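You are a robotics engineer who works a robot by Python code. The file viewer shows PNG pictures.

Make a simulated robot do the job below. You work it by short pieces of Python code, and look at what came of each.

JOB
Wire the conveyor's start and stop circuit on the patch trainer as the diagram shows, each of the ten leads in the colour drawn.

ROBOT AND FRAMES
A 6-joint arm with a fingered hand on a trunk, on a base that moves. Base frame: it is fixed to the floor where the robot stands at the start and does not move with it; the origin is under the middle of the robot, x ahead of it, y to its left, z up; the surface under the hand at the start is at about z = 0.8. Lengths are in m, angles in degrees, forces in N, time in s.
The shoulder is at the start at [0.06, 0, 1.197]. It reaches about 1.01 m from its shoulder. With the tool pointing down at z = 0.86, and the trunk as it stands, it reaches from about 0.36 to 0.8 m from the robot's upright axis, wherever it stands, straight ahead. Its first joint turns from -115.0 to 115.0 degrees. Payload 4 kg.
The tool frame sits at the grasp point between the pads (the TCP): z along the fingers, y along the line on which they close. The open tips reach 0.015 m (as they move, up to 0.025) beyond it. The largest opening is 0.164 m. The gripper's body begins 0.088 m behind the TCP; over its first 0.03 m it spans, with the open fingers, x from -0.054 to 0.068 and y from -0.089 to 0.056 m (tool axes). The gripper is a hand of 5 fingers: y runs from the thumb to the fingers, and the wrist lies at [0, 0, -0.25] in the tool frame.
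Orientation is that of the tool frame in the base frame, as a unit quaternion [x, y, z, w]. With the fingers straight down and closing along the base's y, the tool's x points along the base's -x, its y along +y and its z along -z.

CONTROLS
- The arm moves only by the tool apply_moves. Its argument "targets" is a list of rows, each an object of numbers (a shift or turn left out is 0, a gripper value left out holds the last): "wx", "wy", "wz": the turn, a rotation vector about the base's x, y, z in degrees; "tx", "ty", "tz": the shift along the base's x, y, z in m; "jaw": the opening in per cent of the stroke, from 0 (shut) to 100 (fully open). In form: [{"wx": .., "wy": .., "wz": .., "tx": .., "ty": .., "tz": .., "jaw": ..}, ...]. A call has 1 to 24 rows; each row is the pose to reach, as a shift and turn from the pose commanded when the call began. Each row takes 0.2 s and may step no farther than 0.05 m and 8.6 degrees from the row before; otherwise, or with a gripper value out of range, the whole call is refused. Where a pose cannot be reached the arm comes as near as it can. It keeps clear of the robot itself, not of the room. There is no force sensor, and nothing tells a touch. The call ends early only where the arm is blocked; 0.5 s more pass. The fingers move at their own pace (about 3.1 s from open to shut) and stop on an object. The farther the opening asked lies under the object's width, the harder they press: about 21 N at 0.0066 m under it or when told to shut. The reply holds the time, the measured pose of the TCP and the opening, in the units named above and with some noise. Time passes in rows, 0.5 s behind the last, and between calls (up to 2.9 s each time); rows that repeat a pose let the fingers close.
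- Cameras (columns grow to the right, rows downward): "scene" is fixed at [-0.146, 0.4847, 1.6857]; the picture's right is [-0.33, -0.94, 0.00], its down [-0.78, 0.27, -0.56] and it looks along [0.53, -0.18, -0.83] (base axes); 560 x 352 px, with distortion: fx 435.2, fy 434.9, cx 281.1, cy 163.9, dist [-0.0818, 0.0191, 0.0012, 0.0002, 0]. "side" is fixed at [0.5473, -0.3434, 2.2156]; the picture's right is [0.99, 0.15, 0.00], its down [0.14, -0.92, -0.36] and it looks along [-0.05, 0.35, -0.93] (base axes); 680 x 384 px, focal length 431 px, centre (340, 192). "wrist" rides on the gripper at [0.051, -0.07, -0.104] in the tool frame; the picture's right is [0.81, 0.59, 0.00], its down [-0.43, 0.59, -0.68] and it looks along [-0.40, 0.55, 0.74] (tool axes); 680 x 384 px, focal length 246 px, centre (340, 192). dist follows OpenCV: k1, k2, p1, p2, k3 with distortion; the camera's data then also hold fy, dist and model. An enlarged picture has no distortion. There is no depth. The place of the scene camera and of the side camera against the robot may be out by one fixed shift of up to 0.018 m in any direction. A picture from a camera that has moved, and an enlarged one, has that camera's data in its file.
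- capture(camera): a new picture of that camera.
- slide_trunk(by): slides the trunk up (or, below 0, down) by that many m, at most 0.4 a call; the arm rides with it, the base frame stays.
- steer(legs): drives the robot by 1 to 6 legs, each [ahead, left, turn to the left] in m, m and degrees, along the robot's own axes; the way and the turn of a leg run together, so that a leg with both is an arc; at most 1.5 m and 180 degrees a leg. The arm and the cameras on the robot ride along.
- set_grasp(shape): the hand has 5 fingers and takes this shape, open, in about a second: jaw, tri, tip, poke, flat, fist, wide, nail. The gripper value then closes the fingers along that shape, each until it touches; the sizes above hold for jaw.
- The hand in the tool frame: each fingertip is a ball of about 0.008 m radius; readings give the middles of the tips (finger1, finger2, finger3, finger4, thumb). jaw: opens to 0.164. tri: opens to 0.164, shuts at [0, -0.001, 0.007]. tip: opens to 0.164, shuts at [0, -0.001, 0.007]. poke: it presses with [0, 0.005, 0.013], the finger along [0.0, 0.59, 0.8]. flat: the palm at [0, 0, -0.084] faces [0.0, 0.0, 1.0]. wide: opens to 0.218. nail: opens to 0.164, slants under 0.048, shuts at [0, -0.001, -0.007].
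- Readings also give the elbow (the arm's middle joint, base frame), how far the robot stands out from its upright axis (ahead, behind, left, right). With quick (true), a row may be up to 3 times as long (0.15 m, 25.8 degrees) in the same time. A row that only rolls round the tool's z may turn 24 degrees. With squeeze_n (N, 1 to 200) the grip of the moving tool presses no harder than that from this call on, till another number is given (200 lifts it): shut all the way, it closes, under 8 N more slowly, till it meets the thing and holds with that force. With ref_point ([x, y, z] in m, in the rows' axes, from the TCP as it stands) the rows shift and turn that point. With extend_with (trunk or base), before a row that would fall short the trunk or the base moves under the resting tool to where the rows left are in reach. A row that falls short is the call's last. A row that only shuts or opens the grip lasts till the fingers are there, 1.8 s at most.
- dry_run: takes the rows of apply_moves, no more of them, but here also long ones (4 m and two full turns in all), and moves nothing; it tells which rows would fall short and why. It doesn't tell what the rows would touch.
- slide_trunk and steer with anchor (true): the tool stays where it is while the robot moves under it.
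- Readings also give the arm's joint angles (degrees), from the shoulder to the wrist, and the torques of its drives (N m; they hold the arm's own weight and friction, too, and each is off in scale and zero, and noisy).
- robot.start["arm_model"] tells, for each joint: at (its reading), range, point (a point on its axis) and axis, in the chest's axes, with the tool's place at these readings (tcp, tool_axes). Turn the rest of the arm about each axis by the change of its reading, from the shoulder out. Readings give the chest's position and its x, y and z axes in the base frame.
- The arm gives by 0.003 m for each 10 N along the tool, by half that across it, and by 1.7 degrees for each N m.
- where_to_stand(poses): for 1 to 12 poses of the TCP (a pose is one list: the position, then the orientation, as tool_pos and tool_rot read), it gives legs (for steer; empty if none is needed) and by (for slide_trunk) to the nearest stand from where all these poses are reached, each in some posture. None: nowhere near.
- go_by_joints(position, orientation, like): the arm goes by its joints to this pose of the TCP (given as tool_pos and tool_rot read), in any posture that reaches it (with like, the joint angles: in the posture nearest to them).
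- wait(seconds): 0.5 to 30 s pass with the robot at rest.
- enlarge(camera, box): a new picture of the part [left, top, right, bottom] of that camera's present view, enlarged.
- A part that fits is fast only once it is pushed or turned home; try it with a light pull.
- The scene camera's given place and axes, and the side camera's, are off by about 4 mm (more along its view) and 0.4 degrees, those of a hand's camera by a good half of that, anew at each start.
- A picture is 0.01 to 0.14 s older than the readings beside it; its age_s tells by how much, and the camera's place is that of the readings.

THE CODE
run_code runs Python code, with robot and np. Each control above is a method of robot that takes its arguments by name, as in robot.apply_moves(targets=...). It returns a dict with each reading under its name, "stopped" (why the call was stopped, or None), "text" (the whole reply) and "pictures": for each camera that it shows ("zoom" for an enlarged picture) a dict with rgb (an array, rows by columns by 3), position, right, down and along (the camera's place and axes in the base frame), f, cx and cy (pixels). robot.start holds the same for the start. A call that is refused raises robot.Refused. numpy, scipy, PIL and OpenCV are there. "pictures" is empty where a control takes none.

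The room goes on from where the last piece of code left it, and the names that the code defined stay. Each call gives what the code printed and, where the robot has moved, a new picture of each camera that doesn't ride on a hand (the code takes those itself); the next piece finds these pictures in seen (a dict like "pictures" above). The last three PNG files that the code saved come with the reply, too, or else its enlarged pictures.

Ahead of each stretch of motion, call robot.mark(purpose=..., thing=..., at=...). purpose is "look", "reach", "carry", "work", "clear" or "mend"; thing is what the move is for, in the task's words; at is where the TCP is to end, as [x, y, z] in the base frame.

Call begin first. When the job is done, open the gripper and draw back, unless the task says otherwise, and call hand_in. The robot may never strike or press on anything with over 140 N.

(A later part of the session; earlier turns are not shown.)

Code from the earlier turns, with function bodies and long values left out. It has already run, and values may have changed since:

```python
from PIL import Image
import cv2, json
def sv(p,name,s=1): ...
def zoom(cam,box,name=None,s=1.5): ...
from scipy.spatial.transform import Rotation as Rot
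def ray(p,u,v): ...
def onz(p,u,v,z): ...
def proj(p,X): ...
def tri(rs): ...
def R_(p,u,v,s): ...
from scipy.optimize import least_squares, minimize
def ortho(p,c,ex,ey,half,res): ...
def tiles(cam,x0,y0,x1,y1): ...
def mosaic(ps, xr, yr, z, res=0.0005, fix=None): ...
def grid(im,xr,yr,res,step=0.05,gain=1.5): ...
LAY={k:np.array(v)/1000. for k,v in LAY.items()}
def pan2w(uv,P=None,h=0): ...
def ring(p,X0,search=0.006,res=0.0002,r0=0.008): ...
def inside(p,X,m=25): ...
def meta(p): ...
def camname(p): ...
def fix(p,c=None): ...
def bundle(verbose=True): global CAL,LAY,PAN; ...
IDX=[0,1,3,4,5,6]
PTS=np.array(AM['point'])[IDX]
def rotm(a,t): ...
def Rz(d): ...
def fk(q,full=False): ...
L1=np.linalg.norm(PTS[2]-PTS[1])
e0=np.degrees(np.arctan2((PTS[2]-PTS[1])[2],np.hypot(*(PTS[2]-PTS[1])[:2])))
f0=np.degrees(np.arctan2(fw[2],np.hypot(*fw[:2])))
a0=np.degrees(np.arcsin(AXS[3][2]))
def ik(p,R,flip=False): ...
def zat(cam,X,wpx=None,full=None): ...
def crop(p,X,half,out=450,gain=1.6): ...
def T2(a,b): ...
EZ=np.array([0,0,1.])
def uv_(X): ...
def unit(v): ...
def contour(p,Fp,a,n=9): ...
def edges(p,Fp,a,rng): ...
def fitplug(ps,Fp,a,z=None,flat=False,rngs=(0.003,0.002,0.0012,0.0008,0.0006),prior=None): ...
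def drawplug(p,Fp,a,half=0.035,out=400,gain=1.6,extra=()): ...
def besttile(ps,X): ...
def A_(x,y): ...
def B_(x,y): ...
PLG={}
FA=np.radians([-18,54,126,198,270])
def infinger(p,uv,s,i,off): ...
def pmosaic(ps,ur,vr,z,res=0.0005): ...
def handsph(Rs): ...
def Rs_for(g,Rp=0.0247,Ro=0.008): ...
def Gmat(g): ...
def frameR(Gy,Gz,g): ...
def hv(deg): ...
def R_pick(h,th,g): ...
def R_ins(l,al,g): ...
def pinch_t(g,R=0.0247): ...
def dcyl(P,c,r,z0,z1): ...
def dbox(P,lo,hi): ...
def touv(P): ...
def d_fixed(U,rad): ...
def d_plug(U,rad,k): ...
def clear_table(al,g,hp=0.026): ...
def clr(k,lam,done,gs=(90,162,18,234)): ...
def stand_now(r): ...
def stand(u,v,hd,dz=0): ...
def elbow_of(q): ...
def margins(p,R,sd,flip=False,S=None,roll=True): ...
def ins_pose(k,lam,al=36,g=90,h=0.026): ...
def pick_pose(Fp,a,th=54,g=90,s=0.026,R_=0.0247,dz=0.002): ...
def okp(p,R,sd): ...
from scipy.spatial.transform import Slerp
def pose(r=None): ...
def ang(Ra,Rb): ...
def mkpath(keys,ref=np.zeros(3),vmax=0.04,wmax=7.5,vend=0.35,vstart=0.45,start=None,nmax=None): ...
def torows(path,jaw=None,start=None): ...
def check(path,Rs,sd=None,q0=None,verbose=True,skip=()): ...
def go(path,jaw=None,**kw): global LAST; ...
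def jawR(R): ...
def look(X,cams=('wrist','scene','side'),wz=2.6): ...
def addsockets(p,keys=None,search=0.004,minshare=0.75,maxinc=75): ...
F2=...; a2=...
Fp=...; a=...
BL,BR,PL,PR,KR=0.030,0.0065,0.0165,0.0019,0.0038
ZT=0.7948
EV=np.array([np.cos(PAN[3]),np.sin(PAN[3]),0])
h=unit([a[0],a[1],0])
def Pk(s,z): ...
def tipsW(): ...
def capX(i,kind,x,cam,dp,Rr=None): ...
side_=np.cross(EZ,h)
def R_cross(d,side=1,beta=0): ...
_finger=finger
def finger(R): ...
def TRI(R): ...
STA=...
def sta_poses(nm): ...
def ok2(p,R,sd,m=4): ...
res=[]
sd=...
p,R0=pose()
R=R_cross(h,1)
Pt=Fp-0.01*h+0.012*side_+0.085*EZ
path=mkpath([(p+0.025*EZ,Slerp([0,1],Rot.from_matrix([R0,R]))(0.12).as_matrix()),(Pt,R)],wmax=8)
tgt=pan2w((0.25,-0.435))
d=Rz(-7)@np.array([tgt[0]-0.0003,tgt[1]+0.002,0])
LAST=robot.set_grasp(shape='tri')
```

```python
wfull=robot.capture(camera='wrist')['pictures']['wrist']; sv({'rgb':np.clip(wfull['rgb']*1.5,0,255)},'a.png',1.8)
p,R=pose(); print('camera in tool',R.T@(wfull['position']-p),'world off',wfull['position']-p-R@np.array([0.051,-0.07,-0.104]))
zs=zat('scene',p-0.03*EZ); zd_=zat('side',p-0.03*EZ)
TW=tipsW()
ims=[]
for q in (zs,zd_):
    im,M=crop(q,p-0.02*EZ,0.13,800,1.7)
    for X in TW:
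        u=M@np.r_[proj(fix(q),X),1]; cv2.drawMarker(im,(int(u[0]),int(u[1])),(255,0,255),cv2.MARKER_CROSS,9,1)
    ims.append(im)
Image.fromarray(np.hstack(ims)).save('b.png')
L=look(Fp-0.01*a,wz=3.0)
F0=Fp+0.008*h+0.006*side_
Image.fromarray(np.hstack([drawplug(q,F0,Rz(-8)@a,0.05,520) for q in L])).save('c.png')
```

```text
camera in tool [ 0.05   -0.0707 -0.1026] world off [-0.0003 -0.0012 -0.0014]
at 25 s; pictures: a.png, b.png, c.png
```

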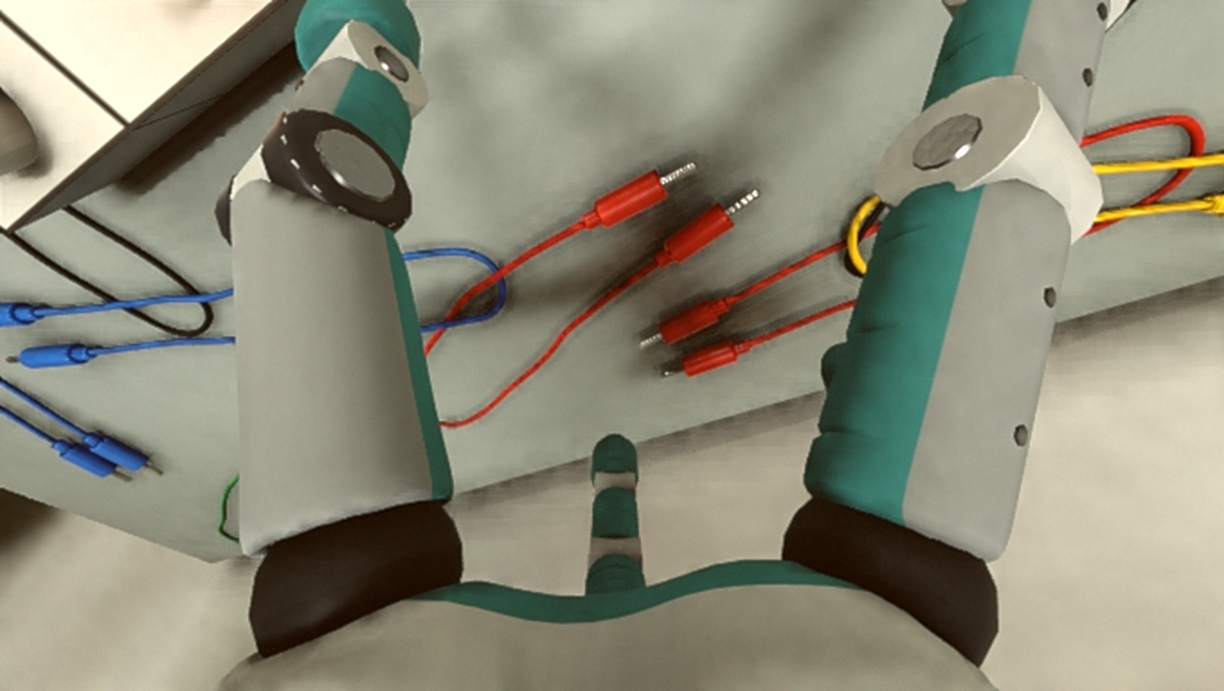

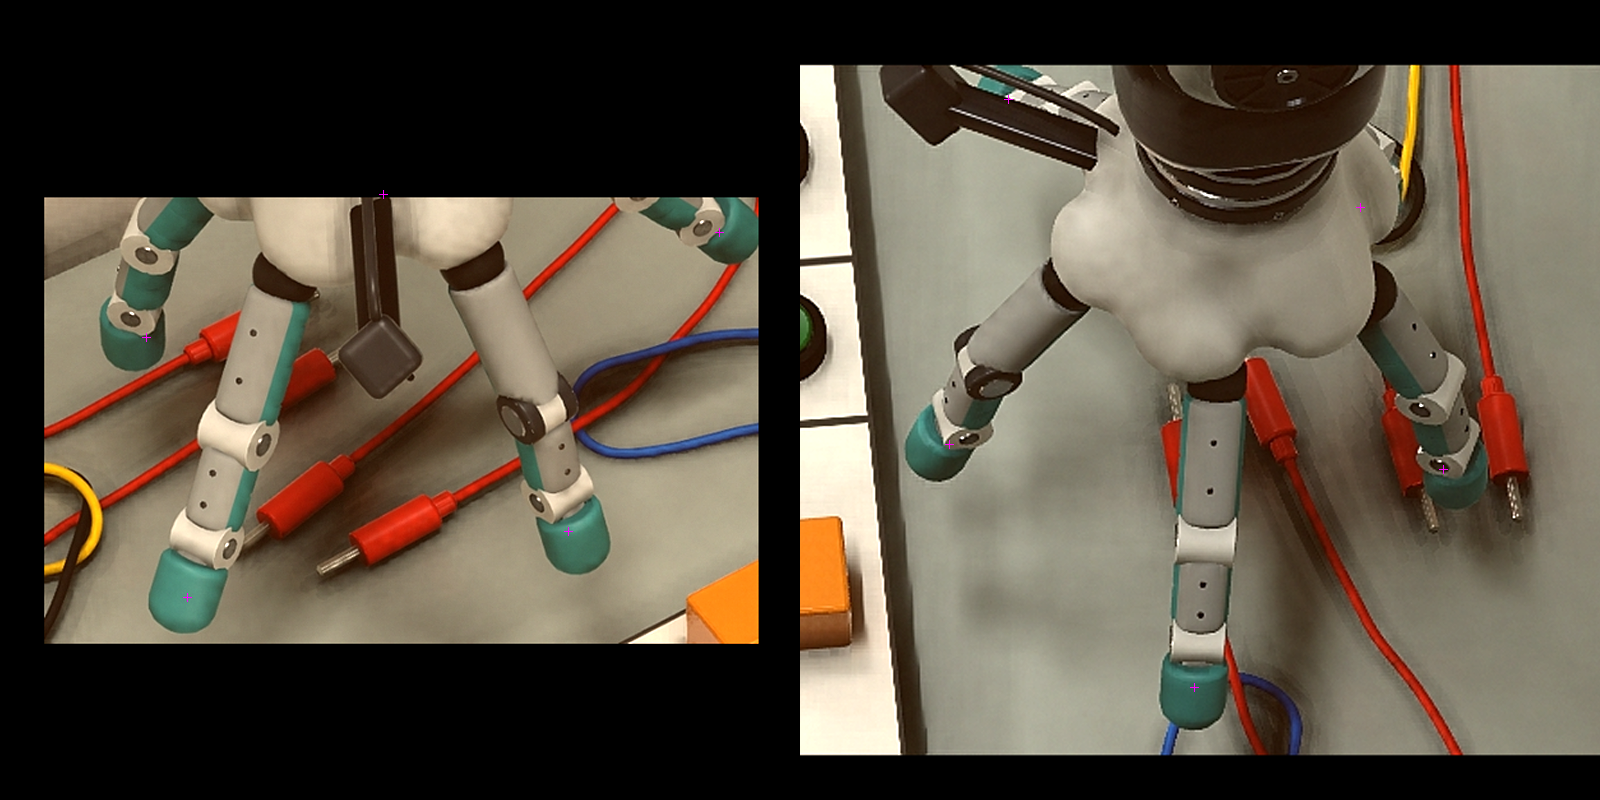

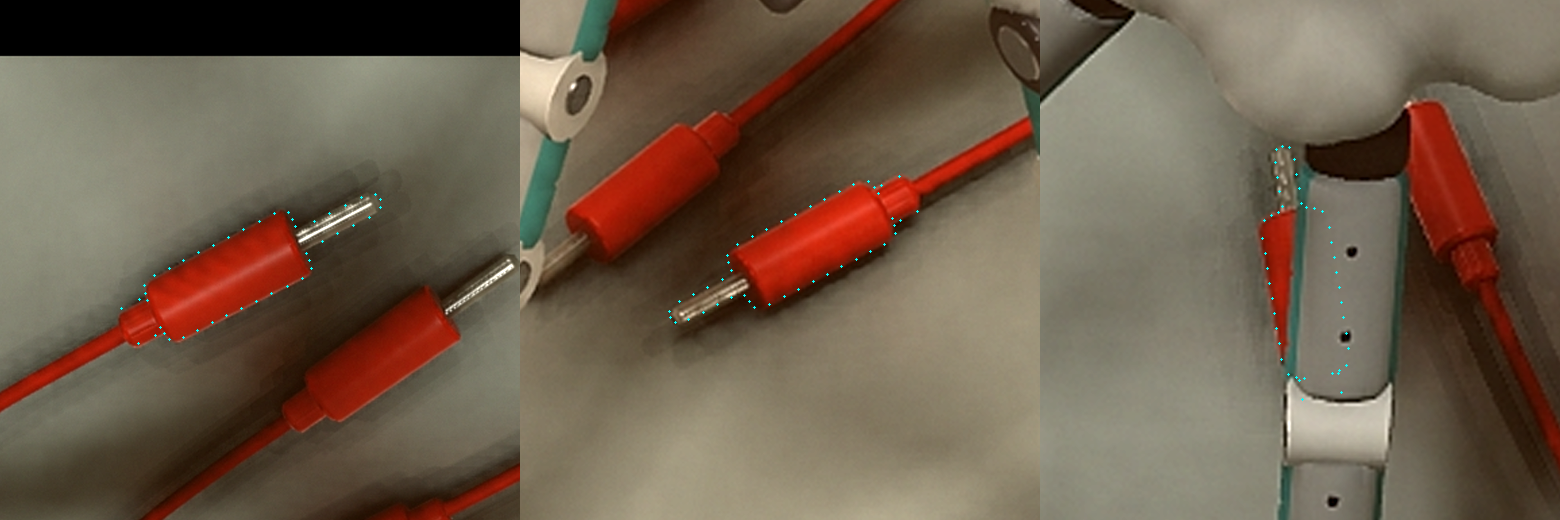

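```python
F1,a1,q=fitplug(L,F0,Rz(-8)@a,flat=True); print(F1,a1,q)
Fw,aw,q=fitplug(L[:1],F1,a1,flat=True); print('wrist only',(Fw-F1)*1000,q)
Ff,af,q=fitplug(L[1:2],F1,a1,z=ZT+BR,flat=True); print('scene only',(Ff-F1)*1000,q)
PLG['Rb2']=(F1,a1)
L2=look(PLG['Rb1'][0]-0.01*PLG['Rb1'][1],wz=3.5); PLG['Rb1']=fitplug(L2,*PLG['Rb1'],flat=True,rngs=(0.004,0.003,0.002,0.0012,0.0008,0.0006))[:2]; print(PLG['Rb1'])
Ms=np.linalg.inv(np.vstack([crop(zs,p-0.02*EZ,0.13,800)[1],[0,0,1]])); Md=np.linalg.inv(np.vstack([crop(zd_,p-0.02*EZ,0.13,800)[1],[0,0,1]]))
cS={(1,'pip'):(146,256),(1,'dip'):(130,319),(0,'pip'):(263,442),(0,'dip'):(230,548),(4,'pip'):(514,417),(4,'dip'):(537,502),(3,'dip'):(703,229)}
cD={(4,'pip'):(190,385),(4,'dip'):(167,438),(2,'pip'):(621,408),(2,'dip'):(638,465)}
cW={(4,'pip'):(355,163),(4,'dip'):(393,63),(0,'pip'):(948,141)}
def cX(i,kind,x,cam,dp):
    er=np.array([np.cos(FA[i]),np.sin(FA[i]),0]); et=np.cross(EZ,er); o=(4 if i in(0,3) else 0)+(0 if kind=='pip' else 2)
    g_=np.sign((cam['position']-p)@(R@et)); return p+dp+R@(x[o]*er+x[o+1]*EZ+g_*x[8]*et)
def res(x):
    out=[]
    for q,Mi,C in ((fix(zs),Ms,cS),(fix(zd_),Md,cD)):
        for (i,k),uv in C.items(): out+=list((proj(q,cX(i,k,x,q,x[9:12]))-(Mi@np.r_[uv,1])[:2])*0.5)
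    q=fix(wfull)
    for (i,k),uv in cW.items(): out+=list((proj(q,cX(i,k,x,q,x[12:15]))-((np.array(uv)+.5)/1.8-.5))*0.25)
    out+=[(x[3]+0.012)/0.0005]+list((x[9:12]-x[12:15]+(Fw-F1))/0.002)
    return np.array(out)
ff=least_squares(res,[0.075,-0.044,0.087,-0.012,0.087,-0.056,0.108,-0.027,0.009,0,0,0,0,0,0],x_scale=1e-3); print(ff.x*1000,np.round(ff.fun,1))
print('camera on the hand',R.T@(fix(wfull)['position']-(p+ff.x[12:15])))
```

```text
[0.5372 0.381  0.8011] [-0.273   0.962   0.0005] (90, 115)
wrist only [ 3.3425 -0.4035 -6.6261] (45, 50)
scene only [-0.2221  0.0034  0.2291] (44, 47)
(array([0.5668, 0.395 , 0.8036]), array([-0.4331,  0.9013,  0.0001]))
[ 73.7013 -43.7483  82.388  -12.      81.1408 -50.6493 103.2374 -24.349   10.5326  -0.8797   0.0766   1.4621   2.0797  -1.1921  -2.7121] [-0.5 -0.8  1.2 -0.3 -0.4 -0.5  0.1 -0.2 -0.5  0.7 -0.2  0.1  0.3  0.2  0.1  0.1 -1.4  0.1  0.4  0.1 -0.1 -0.3  0.8  0.5 -0.2 -0.3 -0.4 -0.5 -0.   0.2  0.4
 -1.2]
camera on the hand [ 0.0524 -0.0719 -0.1056]
at 25 s; pictures: 186_zoom.png, 187_zoom.png, 188_zoom.png
```

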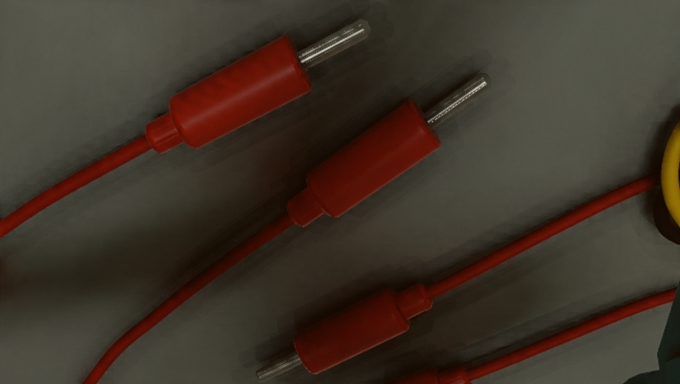

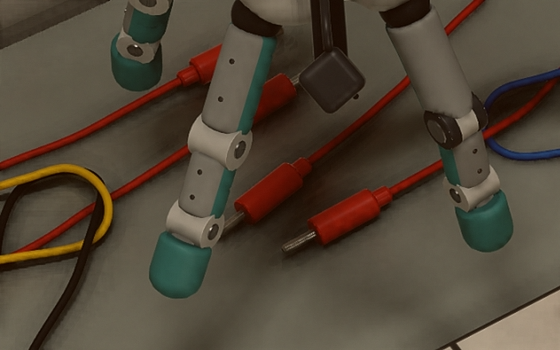

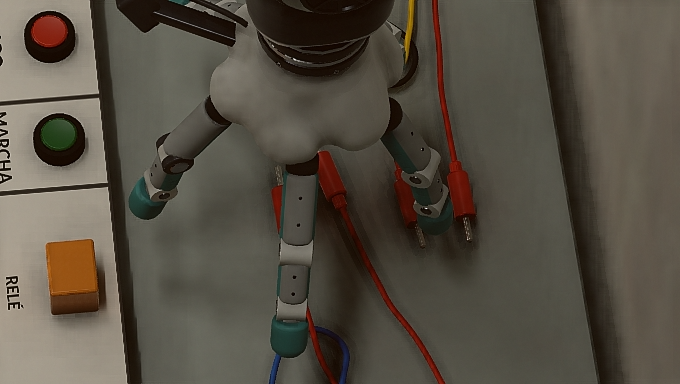

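```python
Fp,a=PLG['Rb2']; h=unit([a[0],a[1],0]); R=R_cross(h,1); ref=np.array([0,-0.0015,0.007])
P=Fp-0.018*h; P[2]=ZT+0.008
path=mkpath([(P+0.03*EZ,R),(P+0.016*EZ,R)],ref,vmax=0.005,wmax=2,vstart=0.6)
check(path,TRI(0.03)); go(path,jawR(0.0215)); print(LAST['fingertips'])
p,R_n=pose(); TW=tipsW()
L=look(P+0.008*EZ,wz=3.0)
F2,a2,q=fitplug(L,Fp,a,flat=True); print((F2-Fp)*1000,a2,q)
Image.fromarray(np.hstack([drawplug(q,F2,a2,0.05,520,extra=TW) for q in L])).save('c.png')
print('camera in tool',R_n.T@(L[0]['position']-p)); print('plug in tool',R_n.T@(F2-0.018*a2-p))
```

```text
Traceback (most recent call last):
  File "code33", line 5, in <module>
    check(path,TRI(0.03)); go(path,jawR(0.0215)); print(LAST['fingertips'])
    ~~~~~^^^^^^^^^^^^^^^^
  File "code16", line 41, in check
    c=[margins(p,R,sd,f) for f in (False,True)]
       ~~~~~~~^^^^^^^^^^
  File "code15", line 10, in margins
    c,C=sd; pl=C.T@(p-c); Rl=C.T@R; q=ik(pl,Rl,flip)
                                      ~~^^^^^^^^^^^^
  File "code10", line 22, in ik
    if D>L1+L2-1e-4 or D<0.12: return None
         ~~^~~
TypeError: unsupported operand type(s) for +: 'float' and 'dict'
at 25 s; pictures: none, as the robot has not moved
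```

```python
L2=float(np.linalg.norm(PTS[4]-PTS[2])); print(L1,L2,e0,f0,a0)
check(path,TRI(0.03)); go(path,jawR(0.0215)); print(LAST['fingertips'])
p,R_n=pose(); TW=tipsW()
L=look(P+0.008*EZ,wz=3.0)
F2,a2,q=fitplug(L,Fp,a,flat=True); print((F2-Fp)*1000,a2,q)
Image.fromarray(np.hstack([drawplug(q,F2,a2,0.05,520,extra=TW) for q in L])).save('c.png')
print('camera in tool',R_n.T@(L[0]['position']-p)); print('plug in tool',R_n.T@(F2-0.018*a2-p))
```

```text
0.354889475752663 0.40603827405800064 70.14826523694813 -32.740547679553785 -38.25054398662577
rows 14 joint margin 35 chest 0.342 step 1 min q5 42 end [-3. 58. 79.  0. 42.  1.] {'table': 16}
t 28.1 err mm [-0.4  1.3 -0.4] deg 0.36 width 0.0299 q [-3.2, 58.1, 0.0, 79.5, -0.2, 42.4, 1.0]
[[0.1104, -0.0359, -0.0077], [0.0108, 0.0159, 0.0054], [-0.0125, 0.0157, 0.0059], [-0.1117, -0.0355, -0.0103], [-0.0001, -0.0221, 0.0053]]
[ 2.6793 -0.6796 -3.3968] [-0.2816  0.9595 -0.0005] (58, 84)
camera in tool [ 0.0476 -0.0702 -0.1028]
plug in tool [-0.0026  0.0011  0.0277]
at 28 s; pictures: scene, side, c.png
```

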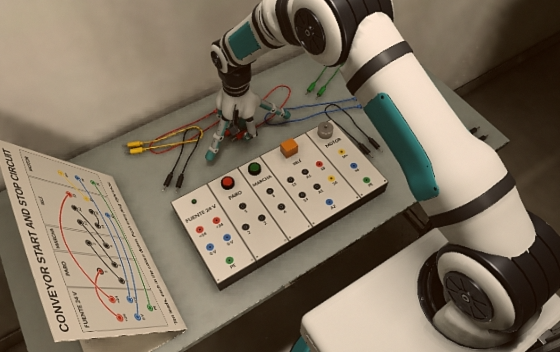

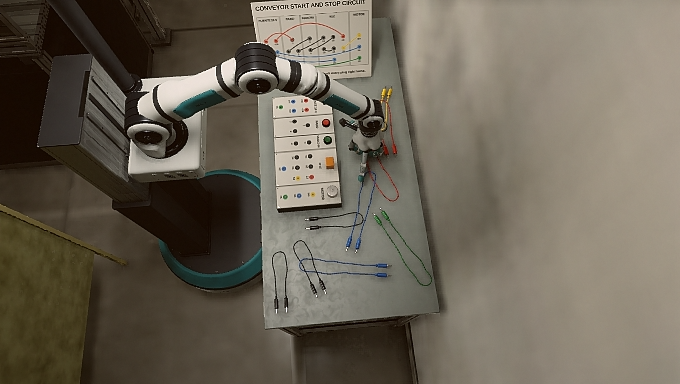

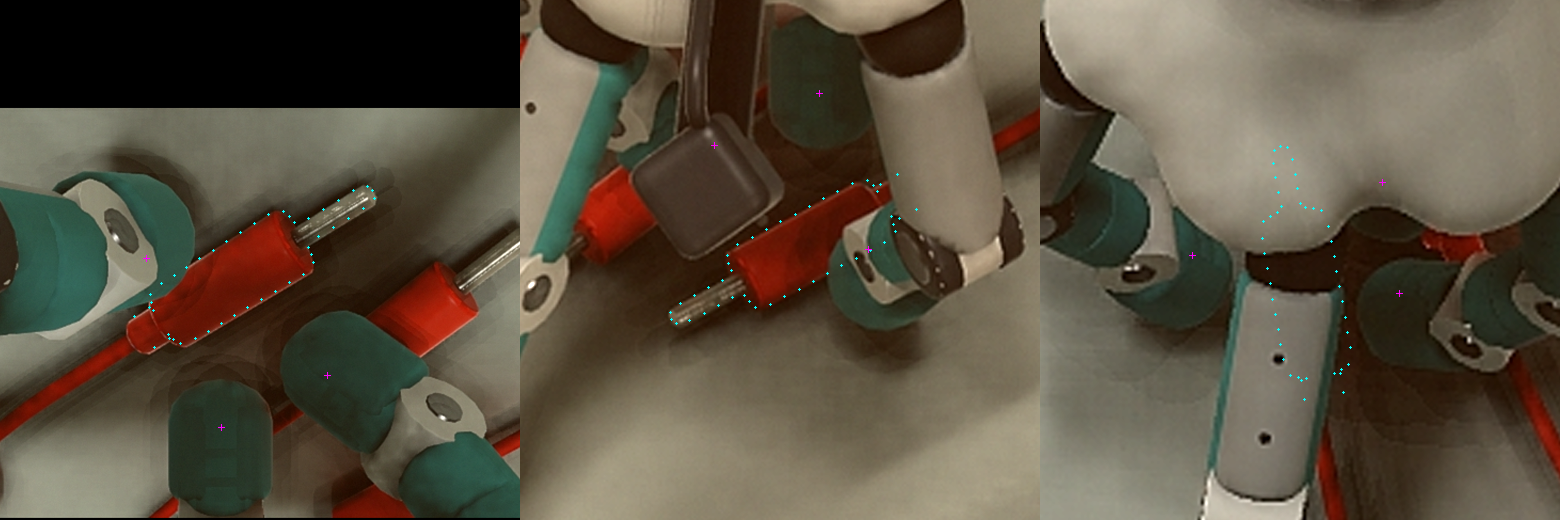

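```python
for i in range(4):
    r_=robot.capture(camera='wrist'); w=r_['pictures']['wrist']; print(w['position'],w['along'],w['age_s'],r_['text'][:200].replace('\n',' | '))
print(LAST['tool_pos'],L[0]['position'])
Fw,aw,q=fitplug(L[:1],Fp,a,z=ZT+BR,flat=True); print('wrist on table',(Fw-Fp)*1000,q)
Fs,as_,q=fitplug(L[1:2],Fp,a,z=ZT+BR,flat=True); print('scene on table',(Fs-Fp)*1000,q)
CT_=np.array([0.0515,-0.0715,-0.104])
for nm,ph in (('reading',p),('camera',fix(L[0])['position']-R_n@CT_)):
    print(nm,ph,R_n.T@(Fw-0.018*aw-ph),R_n.T@(Fs-0.018*aw-ph))
q_=np.array(LAST['joint angles'])[IDX]; c_,C_=stand_now(LAST); print('fk',c_+C_@fk(q_)[0])
# hand by the fixed cameras
zs=zat('scene',p-0.03*EZ); zd_=zat('side',p-0.03*EZ)
Image.fromarray(np.hstack([crop(q,p-0.02*EZ,0.08,800,2.0)[0] for q in (zs,zd_)])).save('b.png')
```

```text
[0.4626 0.3928 0.928 ] [ 0.6337 -0.2365 -0.7366] 0.043 taken
[0.4626 0.3928 0.928 ] [ 0.6337 -0.2365 -0.7366] 0.043 taken
[0.4626 0.3928 0.928 ] [ 0.6337 -0.2365 -0.7366] 0.043 taken
[0.4626 0.3928 0.928 ] [ 0.6337 -0.2365 -0.7366] 0.043 taken
[0.5431, 0.3654, 0.8254] [0.4626 0.3928 0.928 ]
wrist on table [ 0.9828 -0.4531  0.2311] (43, 49)
scene on table [-0.4416  0.3563  0.2291] (41, 45)
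reading [0.5431 0.3654 0.8254] [-0.0019 -0.0004  0.0241] [-0.0008 -0.0015  0.0241]
camera [0.5456 0.3625 0.8246] [ 0.0015 -0.002   0.0233] [ 0.0027 -0.0031  0.0233]
fk [0.5434 0.364  0.8277]
at 28 s; pictures: b.png
```

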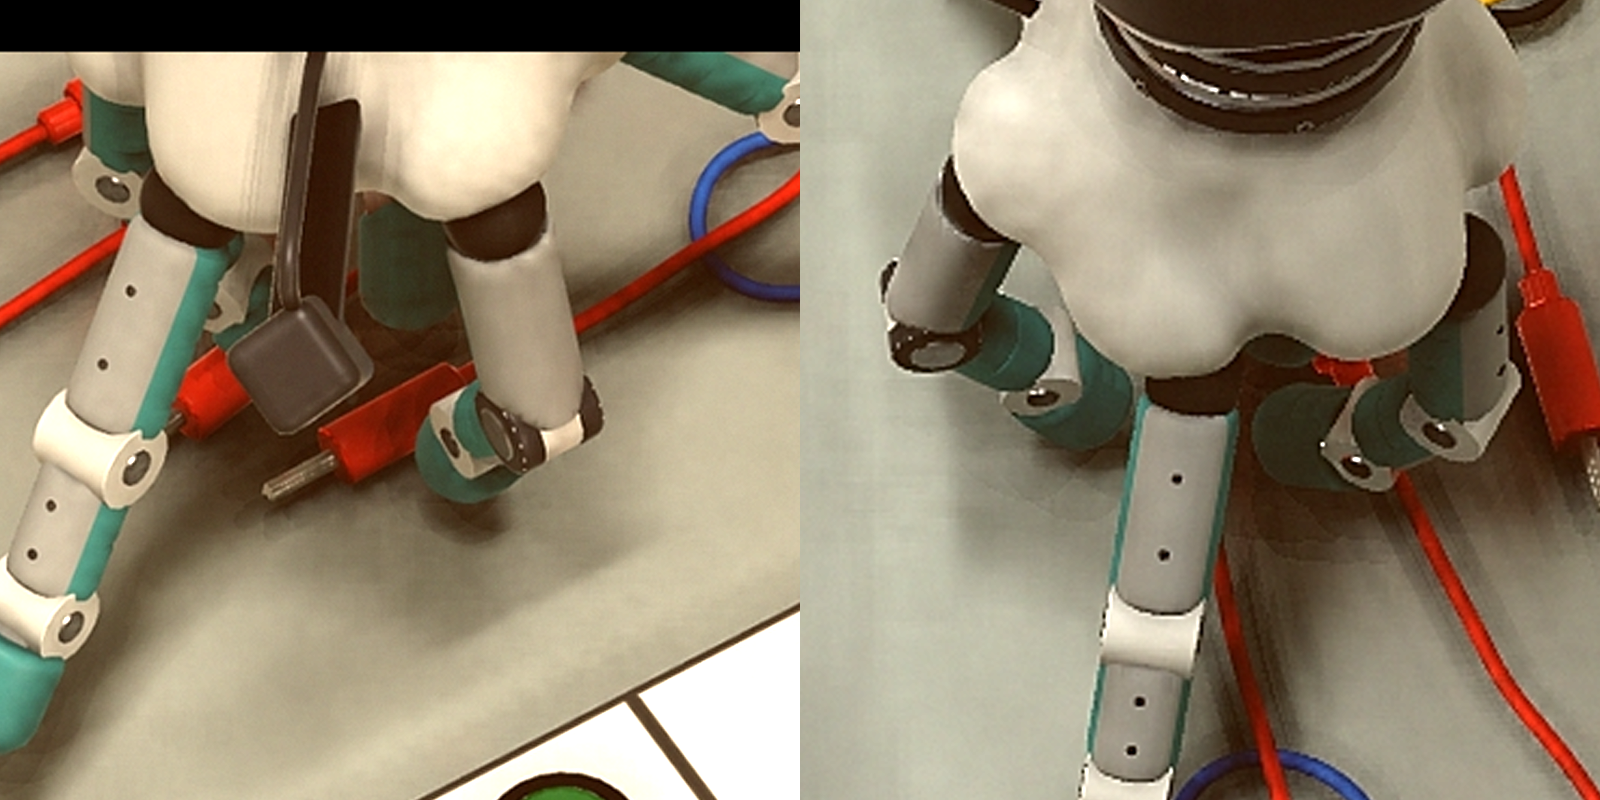

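```python
def handpose(w=None):
    """hand pose as the wrist camera's data give it"""
    w=robot.capture(camera='wrist')['pictures']['wrist'] if w is None else w
    R=pose()[1]; return fix(w)['position']-R@CT_,R
p,R=pose(); d=R@np.array([0.0015,-0.0005,0.0155])
path=mkpath([(p+d,R)],vmax=0.006); go(path); print(LAST['fingertips'])
L=look(P,('wrist',),wz=3.5); i1=drawplug(L[0],Fw,aw,0.04,500); print(handpose()[0])
LAST=robot.apply_moves(targets=[dict(jaw=0)],squeeze_n=8); print(LAST['gripper_width'],LAST['fingertips'],LAST['tool_pos'])
L=look(P,('wrist',),wz=3.5); i2=drawplug(L[0],Fw,aw,0.04,500)
robot.mark(purpose='carry',thing='red lead, first plug',at=[float(x) for x in pan2w(LAY['23'],h=0.025)])
p,R=pose(); go(mkpath([(p+0.025*EZ,R)],vmax=0.008)); print(LAST['fingertips'])
L=look(P+0.025*EZ,wz=3.5); i3=drawplug(L[0],Fw+0.025*EZ,aw,0.04,500)
Image.fromarray(np.vstack([np.hstack([i1,i2,i3]),np.hstack([drawplug(q,Fw+0.025*EZ,aw,0.06,500) for q in L])])).save('c.png')
```

```text
t 29.3 err mm [ 1.1 -1.4  5.2] deg 0.11 width 0.028 q [-3.1, 59.5, 0.0, 78.8, -0.1, 41.7, 1.0]
[[0.1106, -0.0354, -0.0096], [0.0116, 0.017, 0.006], [-0.013, 0.0172, 0.0061], [-0.1131, -0.0375, -0.0112], [-0.0001, -0.0221, 0.0053]]
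[0.5457 0.3635 0.8139]
0.0158 [[0.1106, -0.0354, -0.0096], [0.0094, 0.0129, 0.0074], [-0.0102, 0.0131, 0.0078], [-0.1131, -0.0375, -0.0112], [0.0006, -0.016, 0.007]] [0.5442, 0.3636, 0.8163]
t 31.6 err mm [-1.3 -0.3 -4.7] deg 0.11 width 0.0123 q [-3.2, 56.8, 0.0, 80.3, -0.2, 42.9, 1.1]
[[0.0957, -0.0312, 0.0032], [0.0076, 0.011, 0.006], [-0.0076, 0.0119, 0.0059], [-0.0931, -0.0293, 0.0016], [-0.0005, -0.0125, 0.006]]
at 32 s; pictures: scene, side, c.png
```

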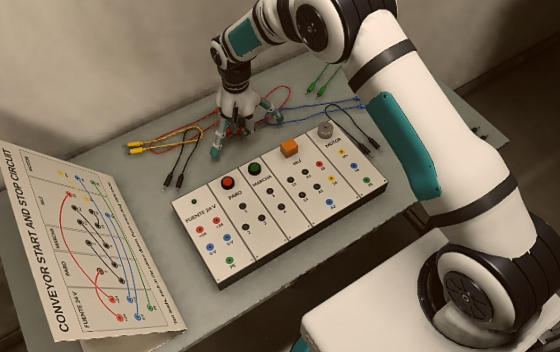

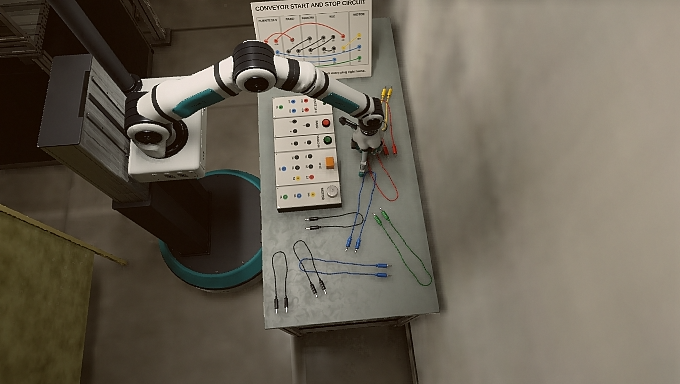

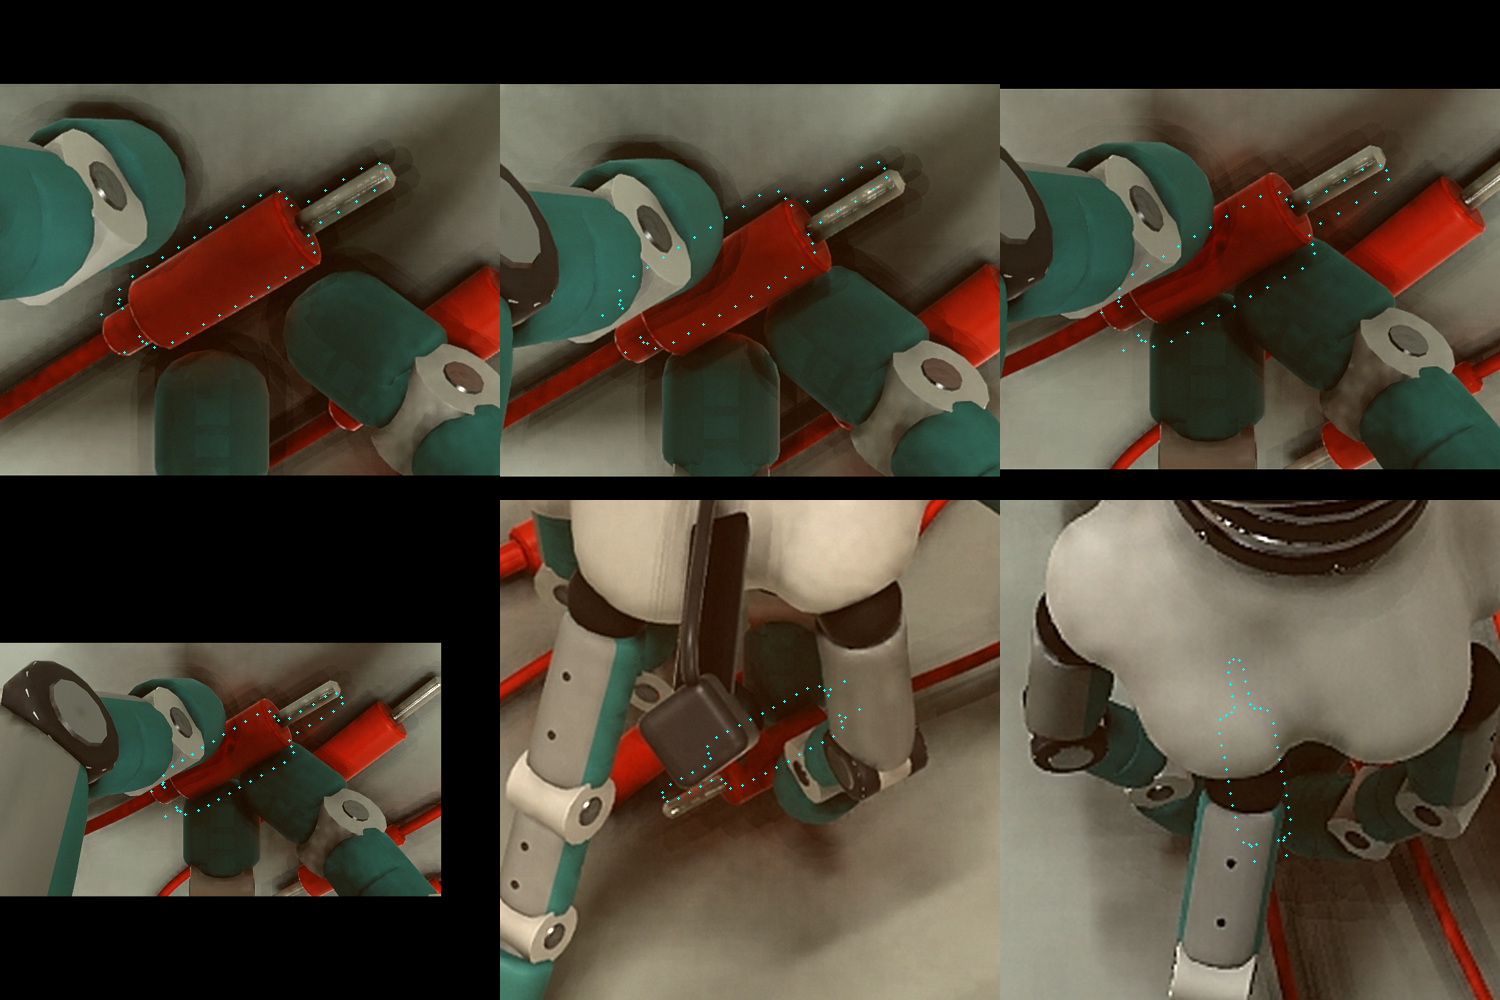

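```python
LAST=robot.wait(seconds=0.5); print(LAST['text'])
L=look(P+0.02*EZ,wz=3.0)
Image.fromarray(np.hstack([crop(q,P+0.02*EZ,0.06,520,2.2)[0] for q in L])).save('c.png')
```

```text
clock: 32.1
tool_pos: [0.5428, 0.3633, 0.8365]
tool_rot: [0.604, 0.797, -0.002, 0.002]
gripper_width: 0.0123
shape: tri
fingertips: [[0.0957, -0.0312, 0.0032], [0.0074, 0.0114, 0.0052], [-0.0076, 0.0119, 0.0059], [-0.0899, -0.0288, 0.0054], [-0.0005, -0.0125, 0.006]]
joint angles: [-3.2, 56.8, 0.0, 80.3, -0.2, 42.9, 1.1]
joint torques: [0.03, -26.45, -1.01, -5.95, 0.04, -0.04, 0.07]
elbow: [0.25, 0.2772, 1.3557]
trunk travel left (down, up): [-0.725, 0.265]
robot x, y, heading: [-0.1129, 0.1707, 13.7]
stands out: [0.738, 0.342, 0.309, 0.308]
chest position: [-0.1092, 0.1716, 1.1971]
chest axes: [[0.9721, 0.2346, -0.0022], [-0.2346, 0.9721, -0.001], [0.0019, 0.0015, 1.0]]
at 32 s; pictures: scene, side, c.png
```

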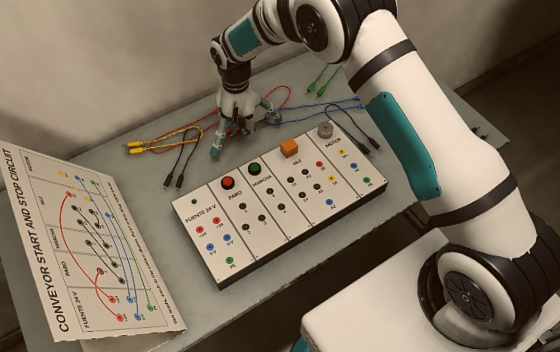

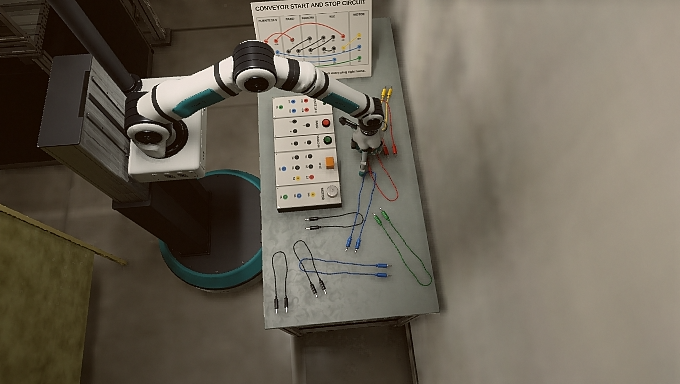

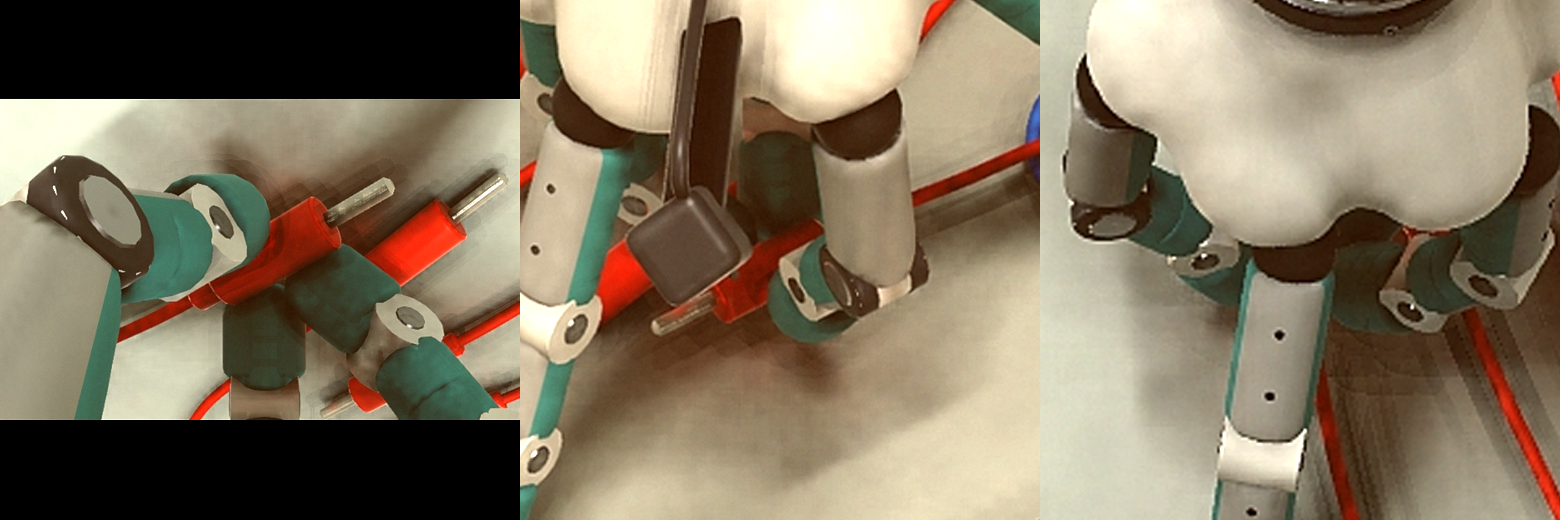

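```python
CT_=np.array([0.0515,-0.0715,-0.1065])
ph,R=handpose(L[0])
def inhand_prior(ph,R,w=0.0007): return lambda F,a: np.array([(R[:,1]@(F-0.018*a-ph))/w])
F3,a3,q=fitplug(L[:2],ph+R@np.array([0.018,0,0.011]),R[:,0],prior=inhand_prior(ph,R)); print(R.T@(F3-ph),R.T@a3,q)
FH,AH=R.T@(F3-ph),R.T@a3
Image.fromarray(np.hstack([drawplug(q,F3,a3,0.045,520,2.0) for q in L])).save('c.png')
def finger(R):
    if R<0.095: 
        f=_finger(R); return [(f[0][0],0.010),(f[1][0],0.010)]+f[2:]
    if R<0.11: T=np.array([0.099,0.004]); D=np.array([0.094,-0.016]); P=np.array([0.079,-0.047])
    else: T=np.array([0.1165,-0.009]); D=np.array([0.1085,-0.0275]); P=np.array([0.087,-0.056])
    M=np.array([0.045,-0.085])
    return [(T,0.011),((T+D)/2,0.0105),(D,0.0095),(D*2/3+P/3,0.0095),(D/3+P*2/3,0.010),(P,0.0105),(P*2/3+M/3,0.0105),(P/3+M*2/3,0.0105),(M,0.011)]
HELD=[0.1,0.014,0.014,0.1,0.013]
STA={'NR':((0.416,-0.068),180,1),'FL':((-0.015,0.142),-90,-1),'NL':((-0.015,-0.078),90,1),'FRr':((0.416,0.132),180,-1),'FLl':((-0.025,0.132),0,1),'NRn':((0.406,-0.078),90,-1)}
def R_sta(d,side,beta,gam):
    return rotm(d,np.radians(-side*gam))@R_cross(d,side,beta)
def pivot_keys(nm,Lp,zv,b0=28,g0=10,depth=0.006,over=0.0,n=8):
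    """places of the pinch point and hand frames while the plug turns about its tip on the wall"""
    uv,dh,side=STA[nm]; d=hv(dh); T=pan2w(uv,h=-depth)-0.002*d; out=[]
    for t in np.linspace(0,1,n):
        sl=np.radians(b0+(90+over-b0)*t); b=b0*(1-t); gm=g0*(1-t)
        ax=rotm(d,np.radians(-side*gm))@(np.cos(sl)*d-np.sin(sl)*EZ)
        out.append((T-(Lp-0.002)*ax,R_sta(d,side,b,gm)))
    return out
K=pivot_keys('NR',0.035,0.01); ref=np.array([0,0,0.010])
print(K[0][1]@np.array([0,-1,0]))
pv=mkpath(K[1:],ref,vmax=0.005,wmax=4,start=(K[0][0]-K[0][1]@ref,K[0][1]))
check(pv,HELD,q0=margins(*pv[0],stand_now(LAST))[0])
d=hv(180)
path=mkpath([(pan2w((0.30,0.22),h=0.06),R_cross(hv(-178),1)),(pan2w((0.46,0.06),h=0.09),R_sta(d,1,10,4)),(K[0][0]-0.012*d+0.035*EZ-0.003*EV,K[0][1]),(K[0][0]-0.008*d+0.004*EZ,K[0][1])],ref,vmax=0.035)
check(path,HELD); print(robot.dry_run(targets=torows(path))['text'])
```

```text
[ 0.0187 -0.0003  0.0116] [ 0.9998 -0.011  -0.0139] (44, 59)
[-0.9563 -0.2352 -0.1736]
rows 10 joint margin 1 chest 0.091 step 30 min q5 10 end [ 29.  25. 137.   0.  18. -29.] {'panel': 6, 'table': 4}
rows 17 joint margin -1 chest 0.083 step 32 min q5 18 end [  17.   31.  146. -121.   28.  105.] {'panel': 5, 'table': 4}
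would fall short: row 15, 16 (row 15: joint 3 at its end (1 is at the shoulder); short by 0.015 m and 2.0 degrees; another posture of the arm reaches the last pose; with extend_with the robot looks for a place from which the rows are in reach)
fingertips at the last pose, as now bent (base frame): [[0.245, 0.137, 0.809], [0.298, 0.068, 0.854], [0.3, 0.055, 0.861], [0.272, -0.026, 0.893], [0.276, 0.057, 0.853]]
at 32 s; pictures: scene, side, c.png
```

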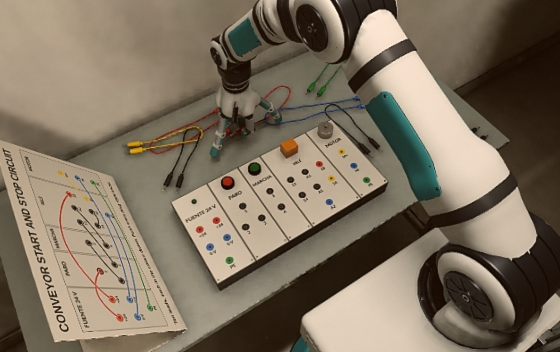

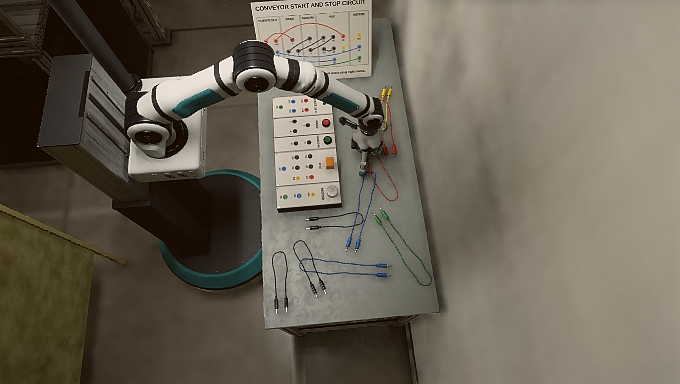

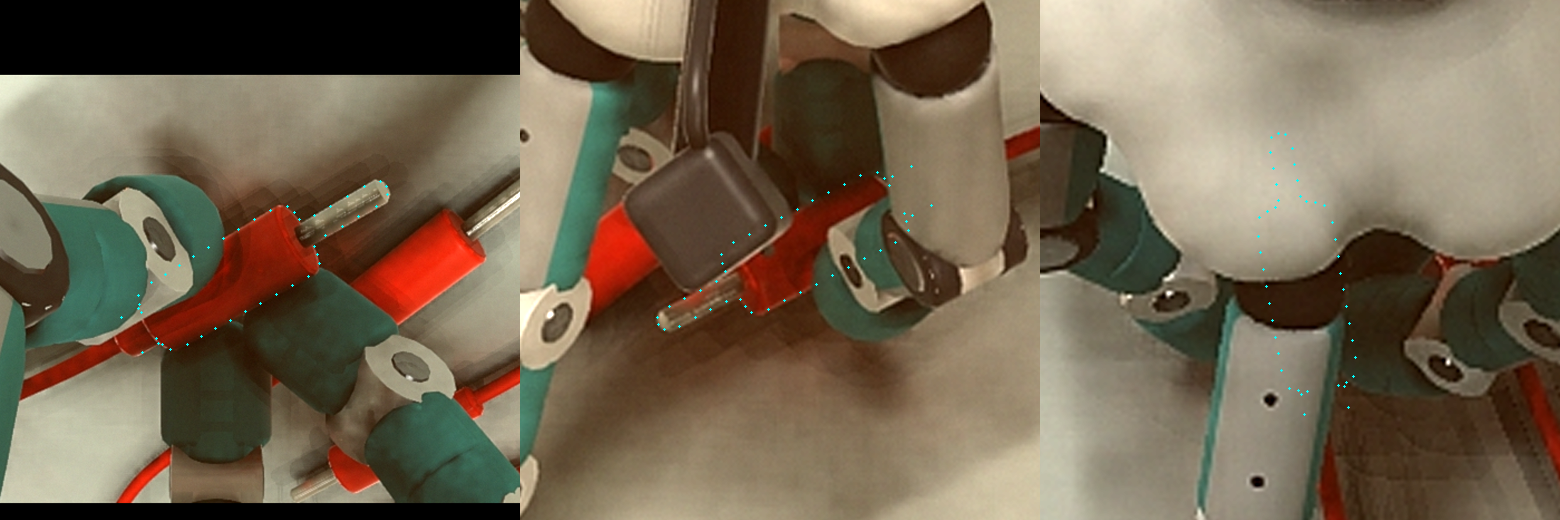

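```python
def R_sta(d,side,beta,gam): return rotm(d,np.radians(side*gam))@R_cross(d,side,beta)*1.0
print(R_sta(d,1,28,10)@np.array([0,-1,0]),R_sta(d,-1,28,10)@np.array([0,-1,0]))
def pivot_keys(nm,Lp,b0=28,g0=12,depth=0.006,over=0.0,n=8,off=np.zeros(3),g1=0):
    uv,dh,side=STA[nm]; d=hv(dh); T=pan2w(uv,h=-depth)-0.002*d+off; out=[]
    for t in np.linspace(0,1,n):
        sl=np.radians(b0+(90+over-b0)*t); b=b0*(1-t); gm=g0+(g1-g0)*t
        ax=rotm(d,np.radians(side*gm))@(np.cos(sl)*d-np.sin(sl)*EZ)
        out.append((T-(Lp-0.002)*ax,R_sta(d,side,b,gm)))
    return out
K=pivot_keys('NR',0.035); ref=np.array([0,0,0.0115])
pv=mkpath(K[1:],ref,vmax=0.005,wmax=4,start=(K[0][0]-K[0][1]@ref,K[0][1]))
check(pv,HELD,q0=margins(*pv[0],stand_now(LAST))[0])
path=mkpath([(pan2w((0.30,0.22),h=0.05),R_cross(hv(-178),1)),(pan2w((0.46,0.06),h=0.08),R_sta(d,1,12,8)),(K[0][0]-0.014*d+0.035*EZ-0.003*EV,K[0][1]),(K[0][0]-0.008*d+0.004*EZ,K[0][1])],ref,vmax=0.035)
check(path,HELD); print(robot.dry_run(targets=torows(path))['text'])
```

```text
[-0.9563 -0.2352  0.1736] [0.9563 0.2352 0.1736]
rows 10 joint margin 10 chest 0.111 step 12 min q5 18 end [ 29.  25. 137.   0.  18. -29.] {'panel': 4, 'table': 17}
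rows 17 joint margin 13 chest 0.134 step 11 min q5 34 end [ 13.  35. 132. -62.  34.  42.] {'panel': 9, 'table': 17}
every row is in reach
fingertips at the last pose, as now bent (base frame): [[0.237, 0.136, 0.823], [0.304, 0.071, 0.851], [0.308, 0.058, 0.858], [0.296, -0.019, 0.905], [0.283, 0.059, 0.859]]
at 32 s; pictures: scene, side
```

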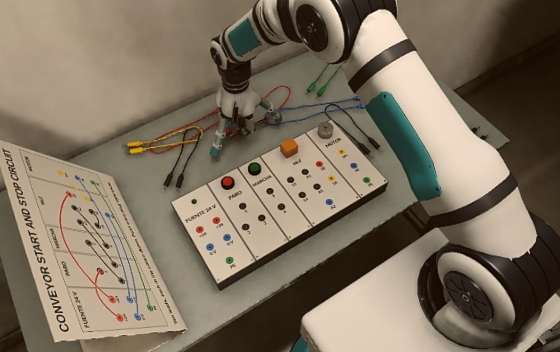

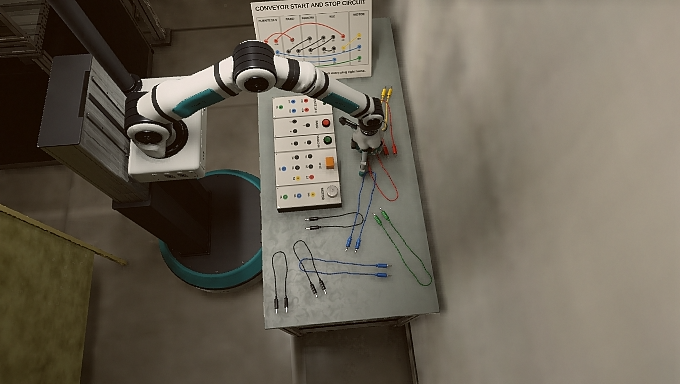

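```python
path=mkpath([(pan2w((0.33,0.23),h=0.05),R_cross(hv(-178),1)),(pan2w((0.48,0.08),h=0.075),R_sta(d,1,10,8)),(K[0][0]-0.016*d+0.035*EZ-0.003*EV,K[0][1]),(K[0][0]-0.008*d+0.003*EZ,K[0][1])],ref,vmax=0.033)
check(path,HELD); go(path); print(LAST['fingertips'],LAST['gripper_width'])
ph,R=handpose(); print('hand by camera - reading',(ph-pose()[0])*1000)
L=look(ph+R@FH,wz=3.0)
F3,a3,q=fitplug(L,ph+R@FH,R@AH); print(R.T@(F3-ph),R.T@a3,q,'tip',uv_(F3+PL*a3))
Image.fromarray(np.hstack([drawplug(q,F3,a3,0.05,520,1.8,extra=[pan2w((0.416,-0.078))]) for q in L])).save('c.png')
```

```text
rows 19 joint margin 14 chest 0.134 step 11 min q5 34 end [ 13.  35. 132. -62.  34.  42.] {'panel': 9, 'table': 16}
t 36.3 err mm [ 0.3  1.4 -2. ] deg 0.56 width 0.0122 q [13.1, 35.3, 0.0, 131.5, -61.3, 34.3, 41.3]
[[0.0957, -0.0312, 0.0032], [0.0082, 0.0099, 0.007], [-0.0076, 0.0119, 0.0059], [-0.0896, -0.0283, 0.0047], [-0.0005, -0.0125, 0.006]] 0.0122
hand by camera - reading [ 1.4164 -2.8193 -2.7254]
[ 0.0181 -0.0016  0.0103] [ 0.9994 -0.0321 -0.0148] (58, 81) tip [ 0.4255 -0.0688  0.8337]
at 36 s; pictures: scene, side, c.png
```

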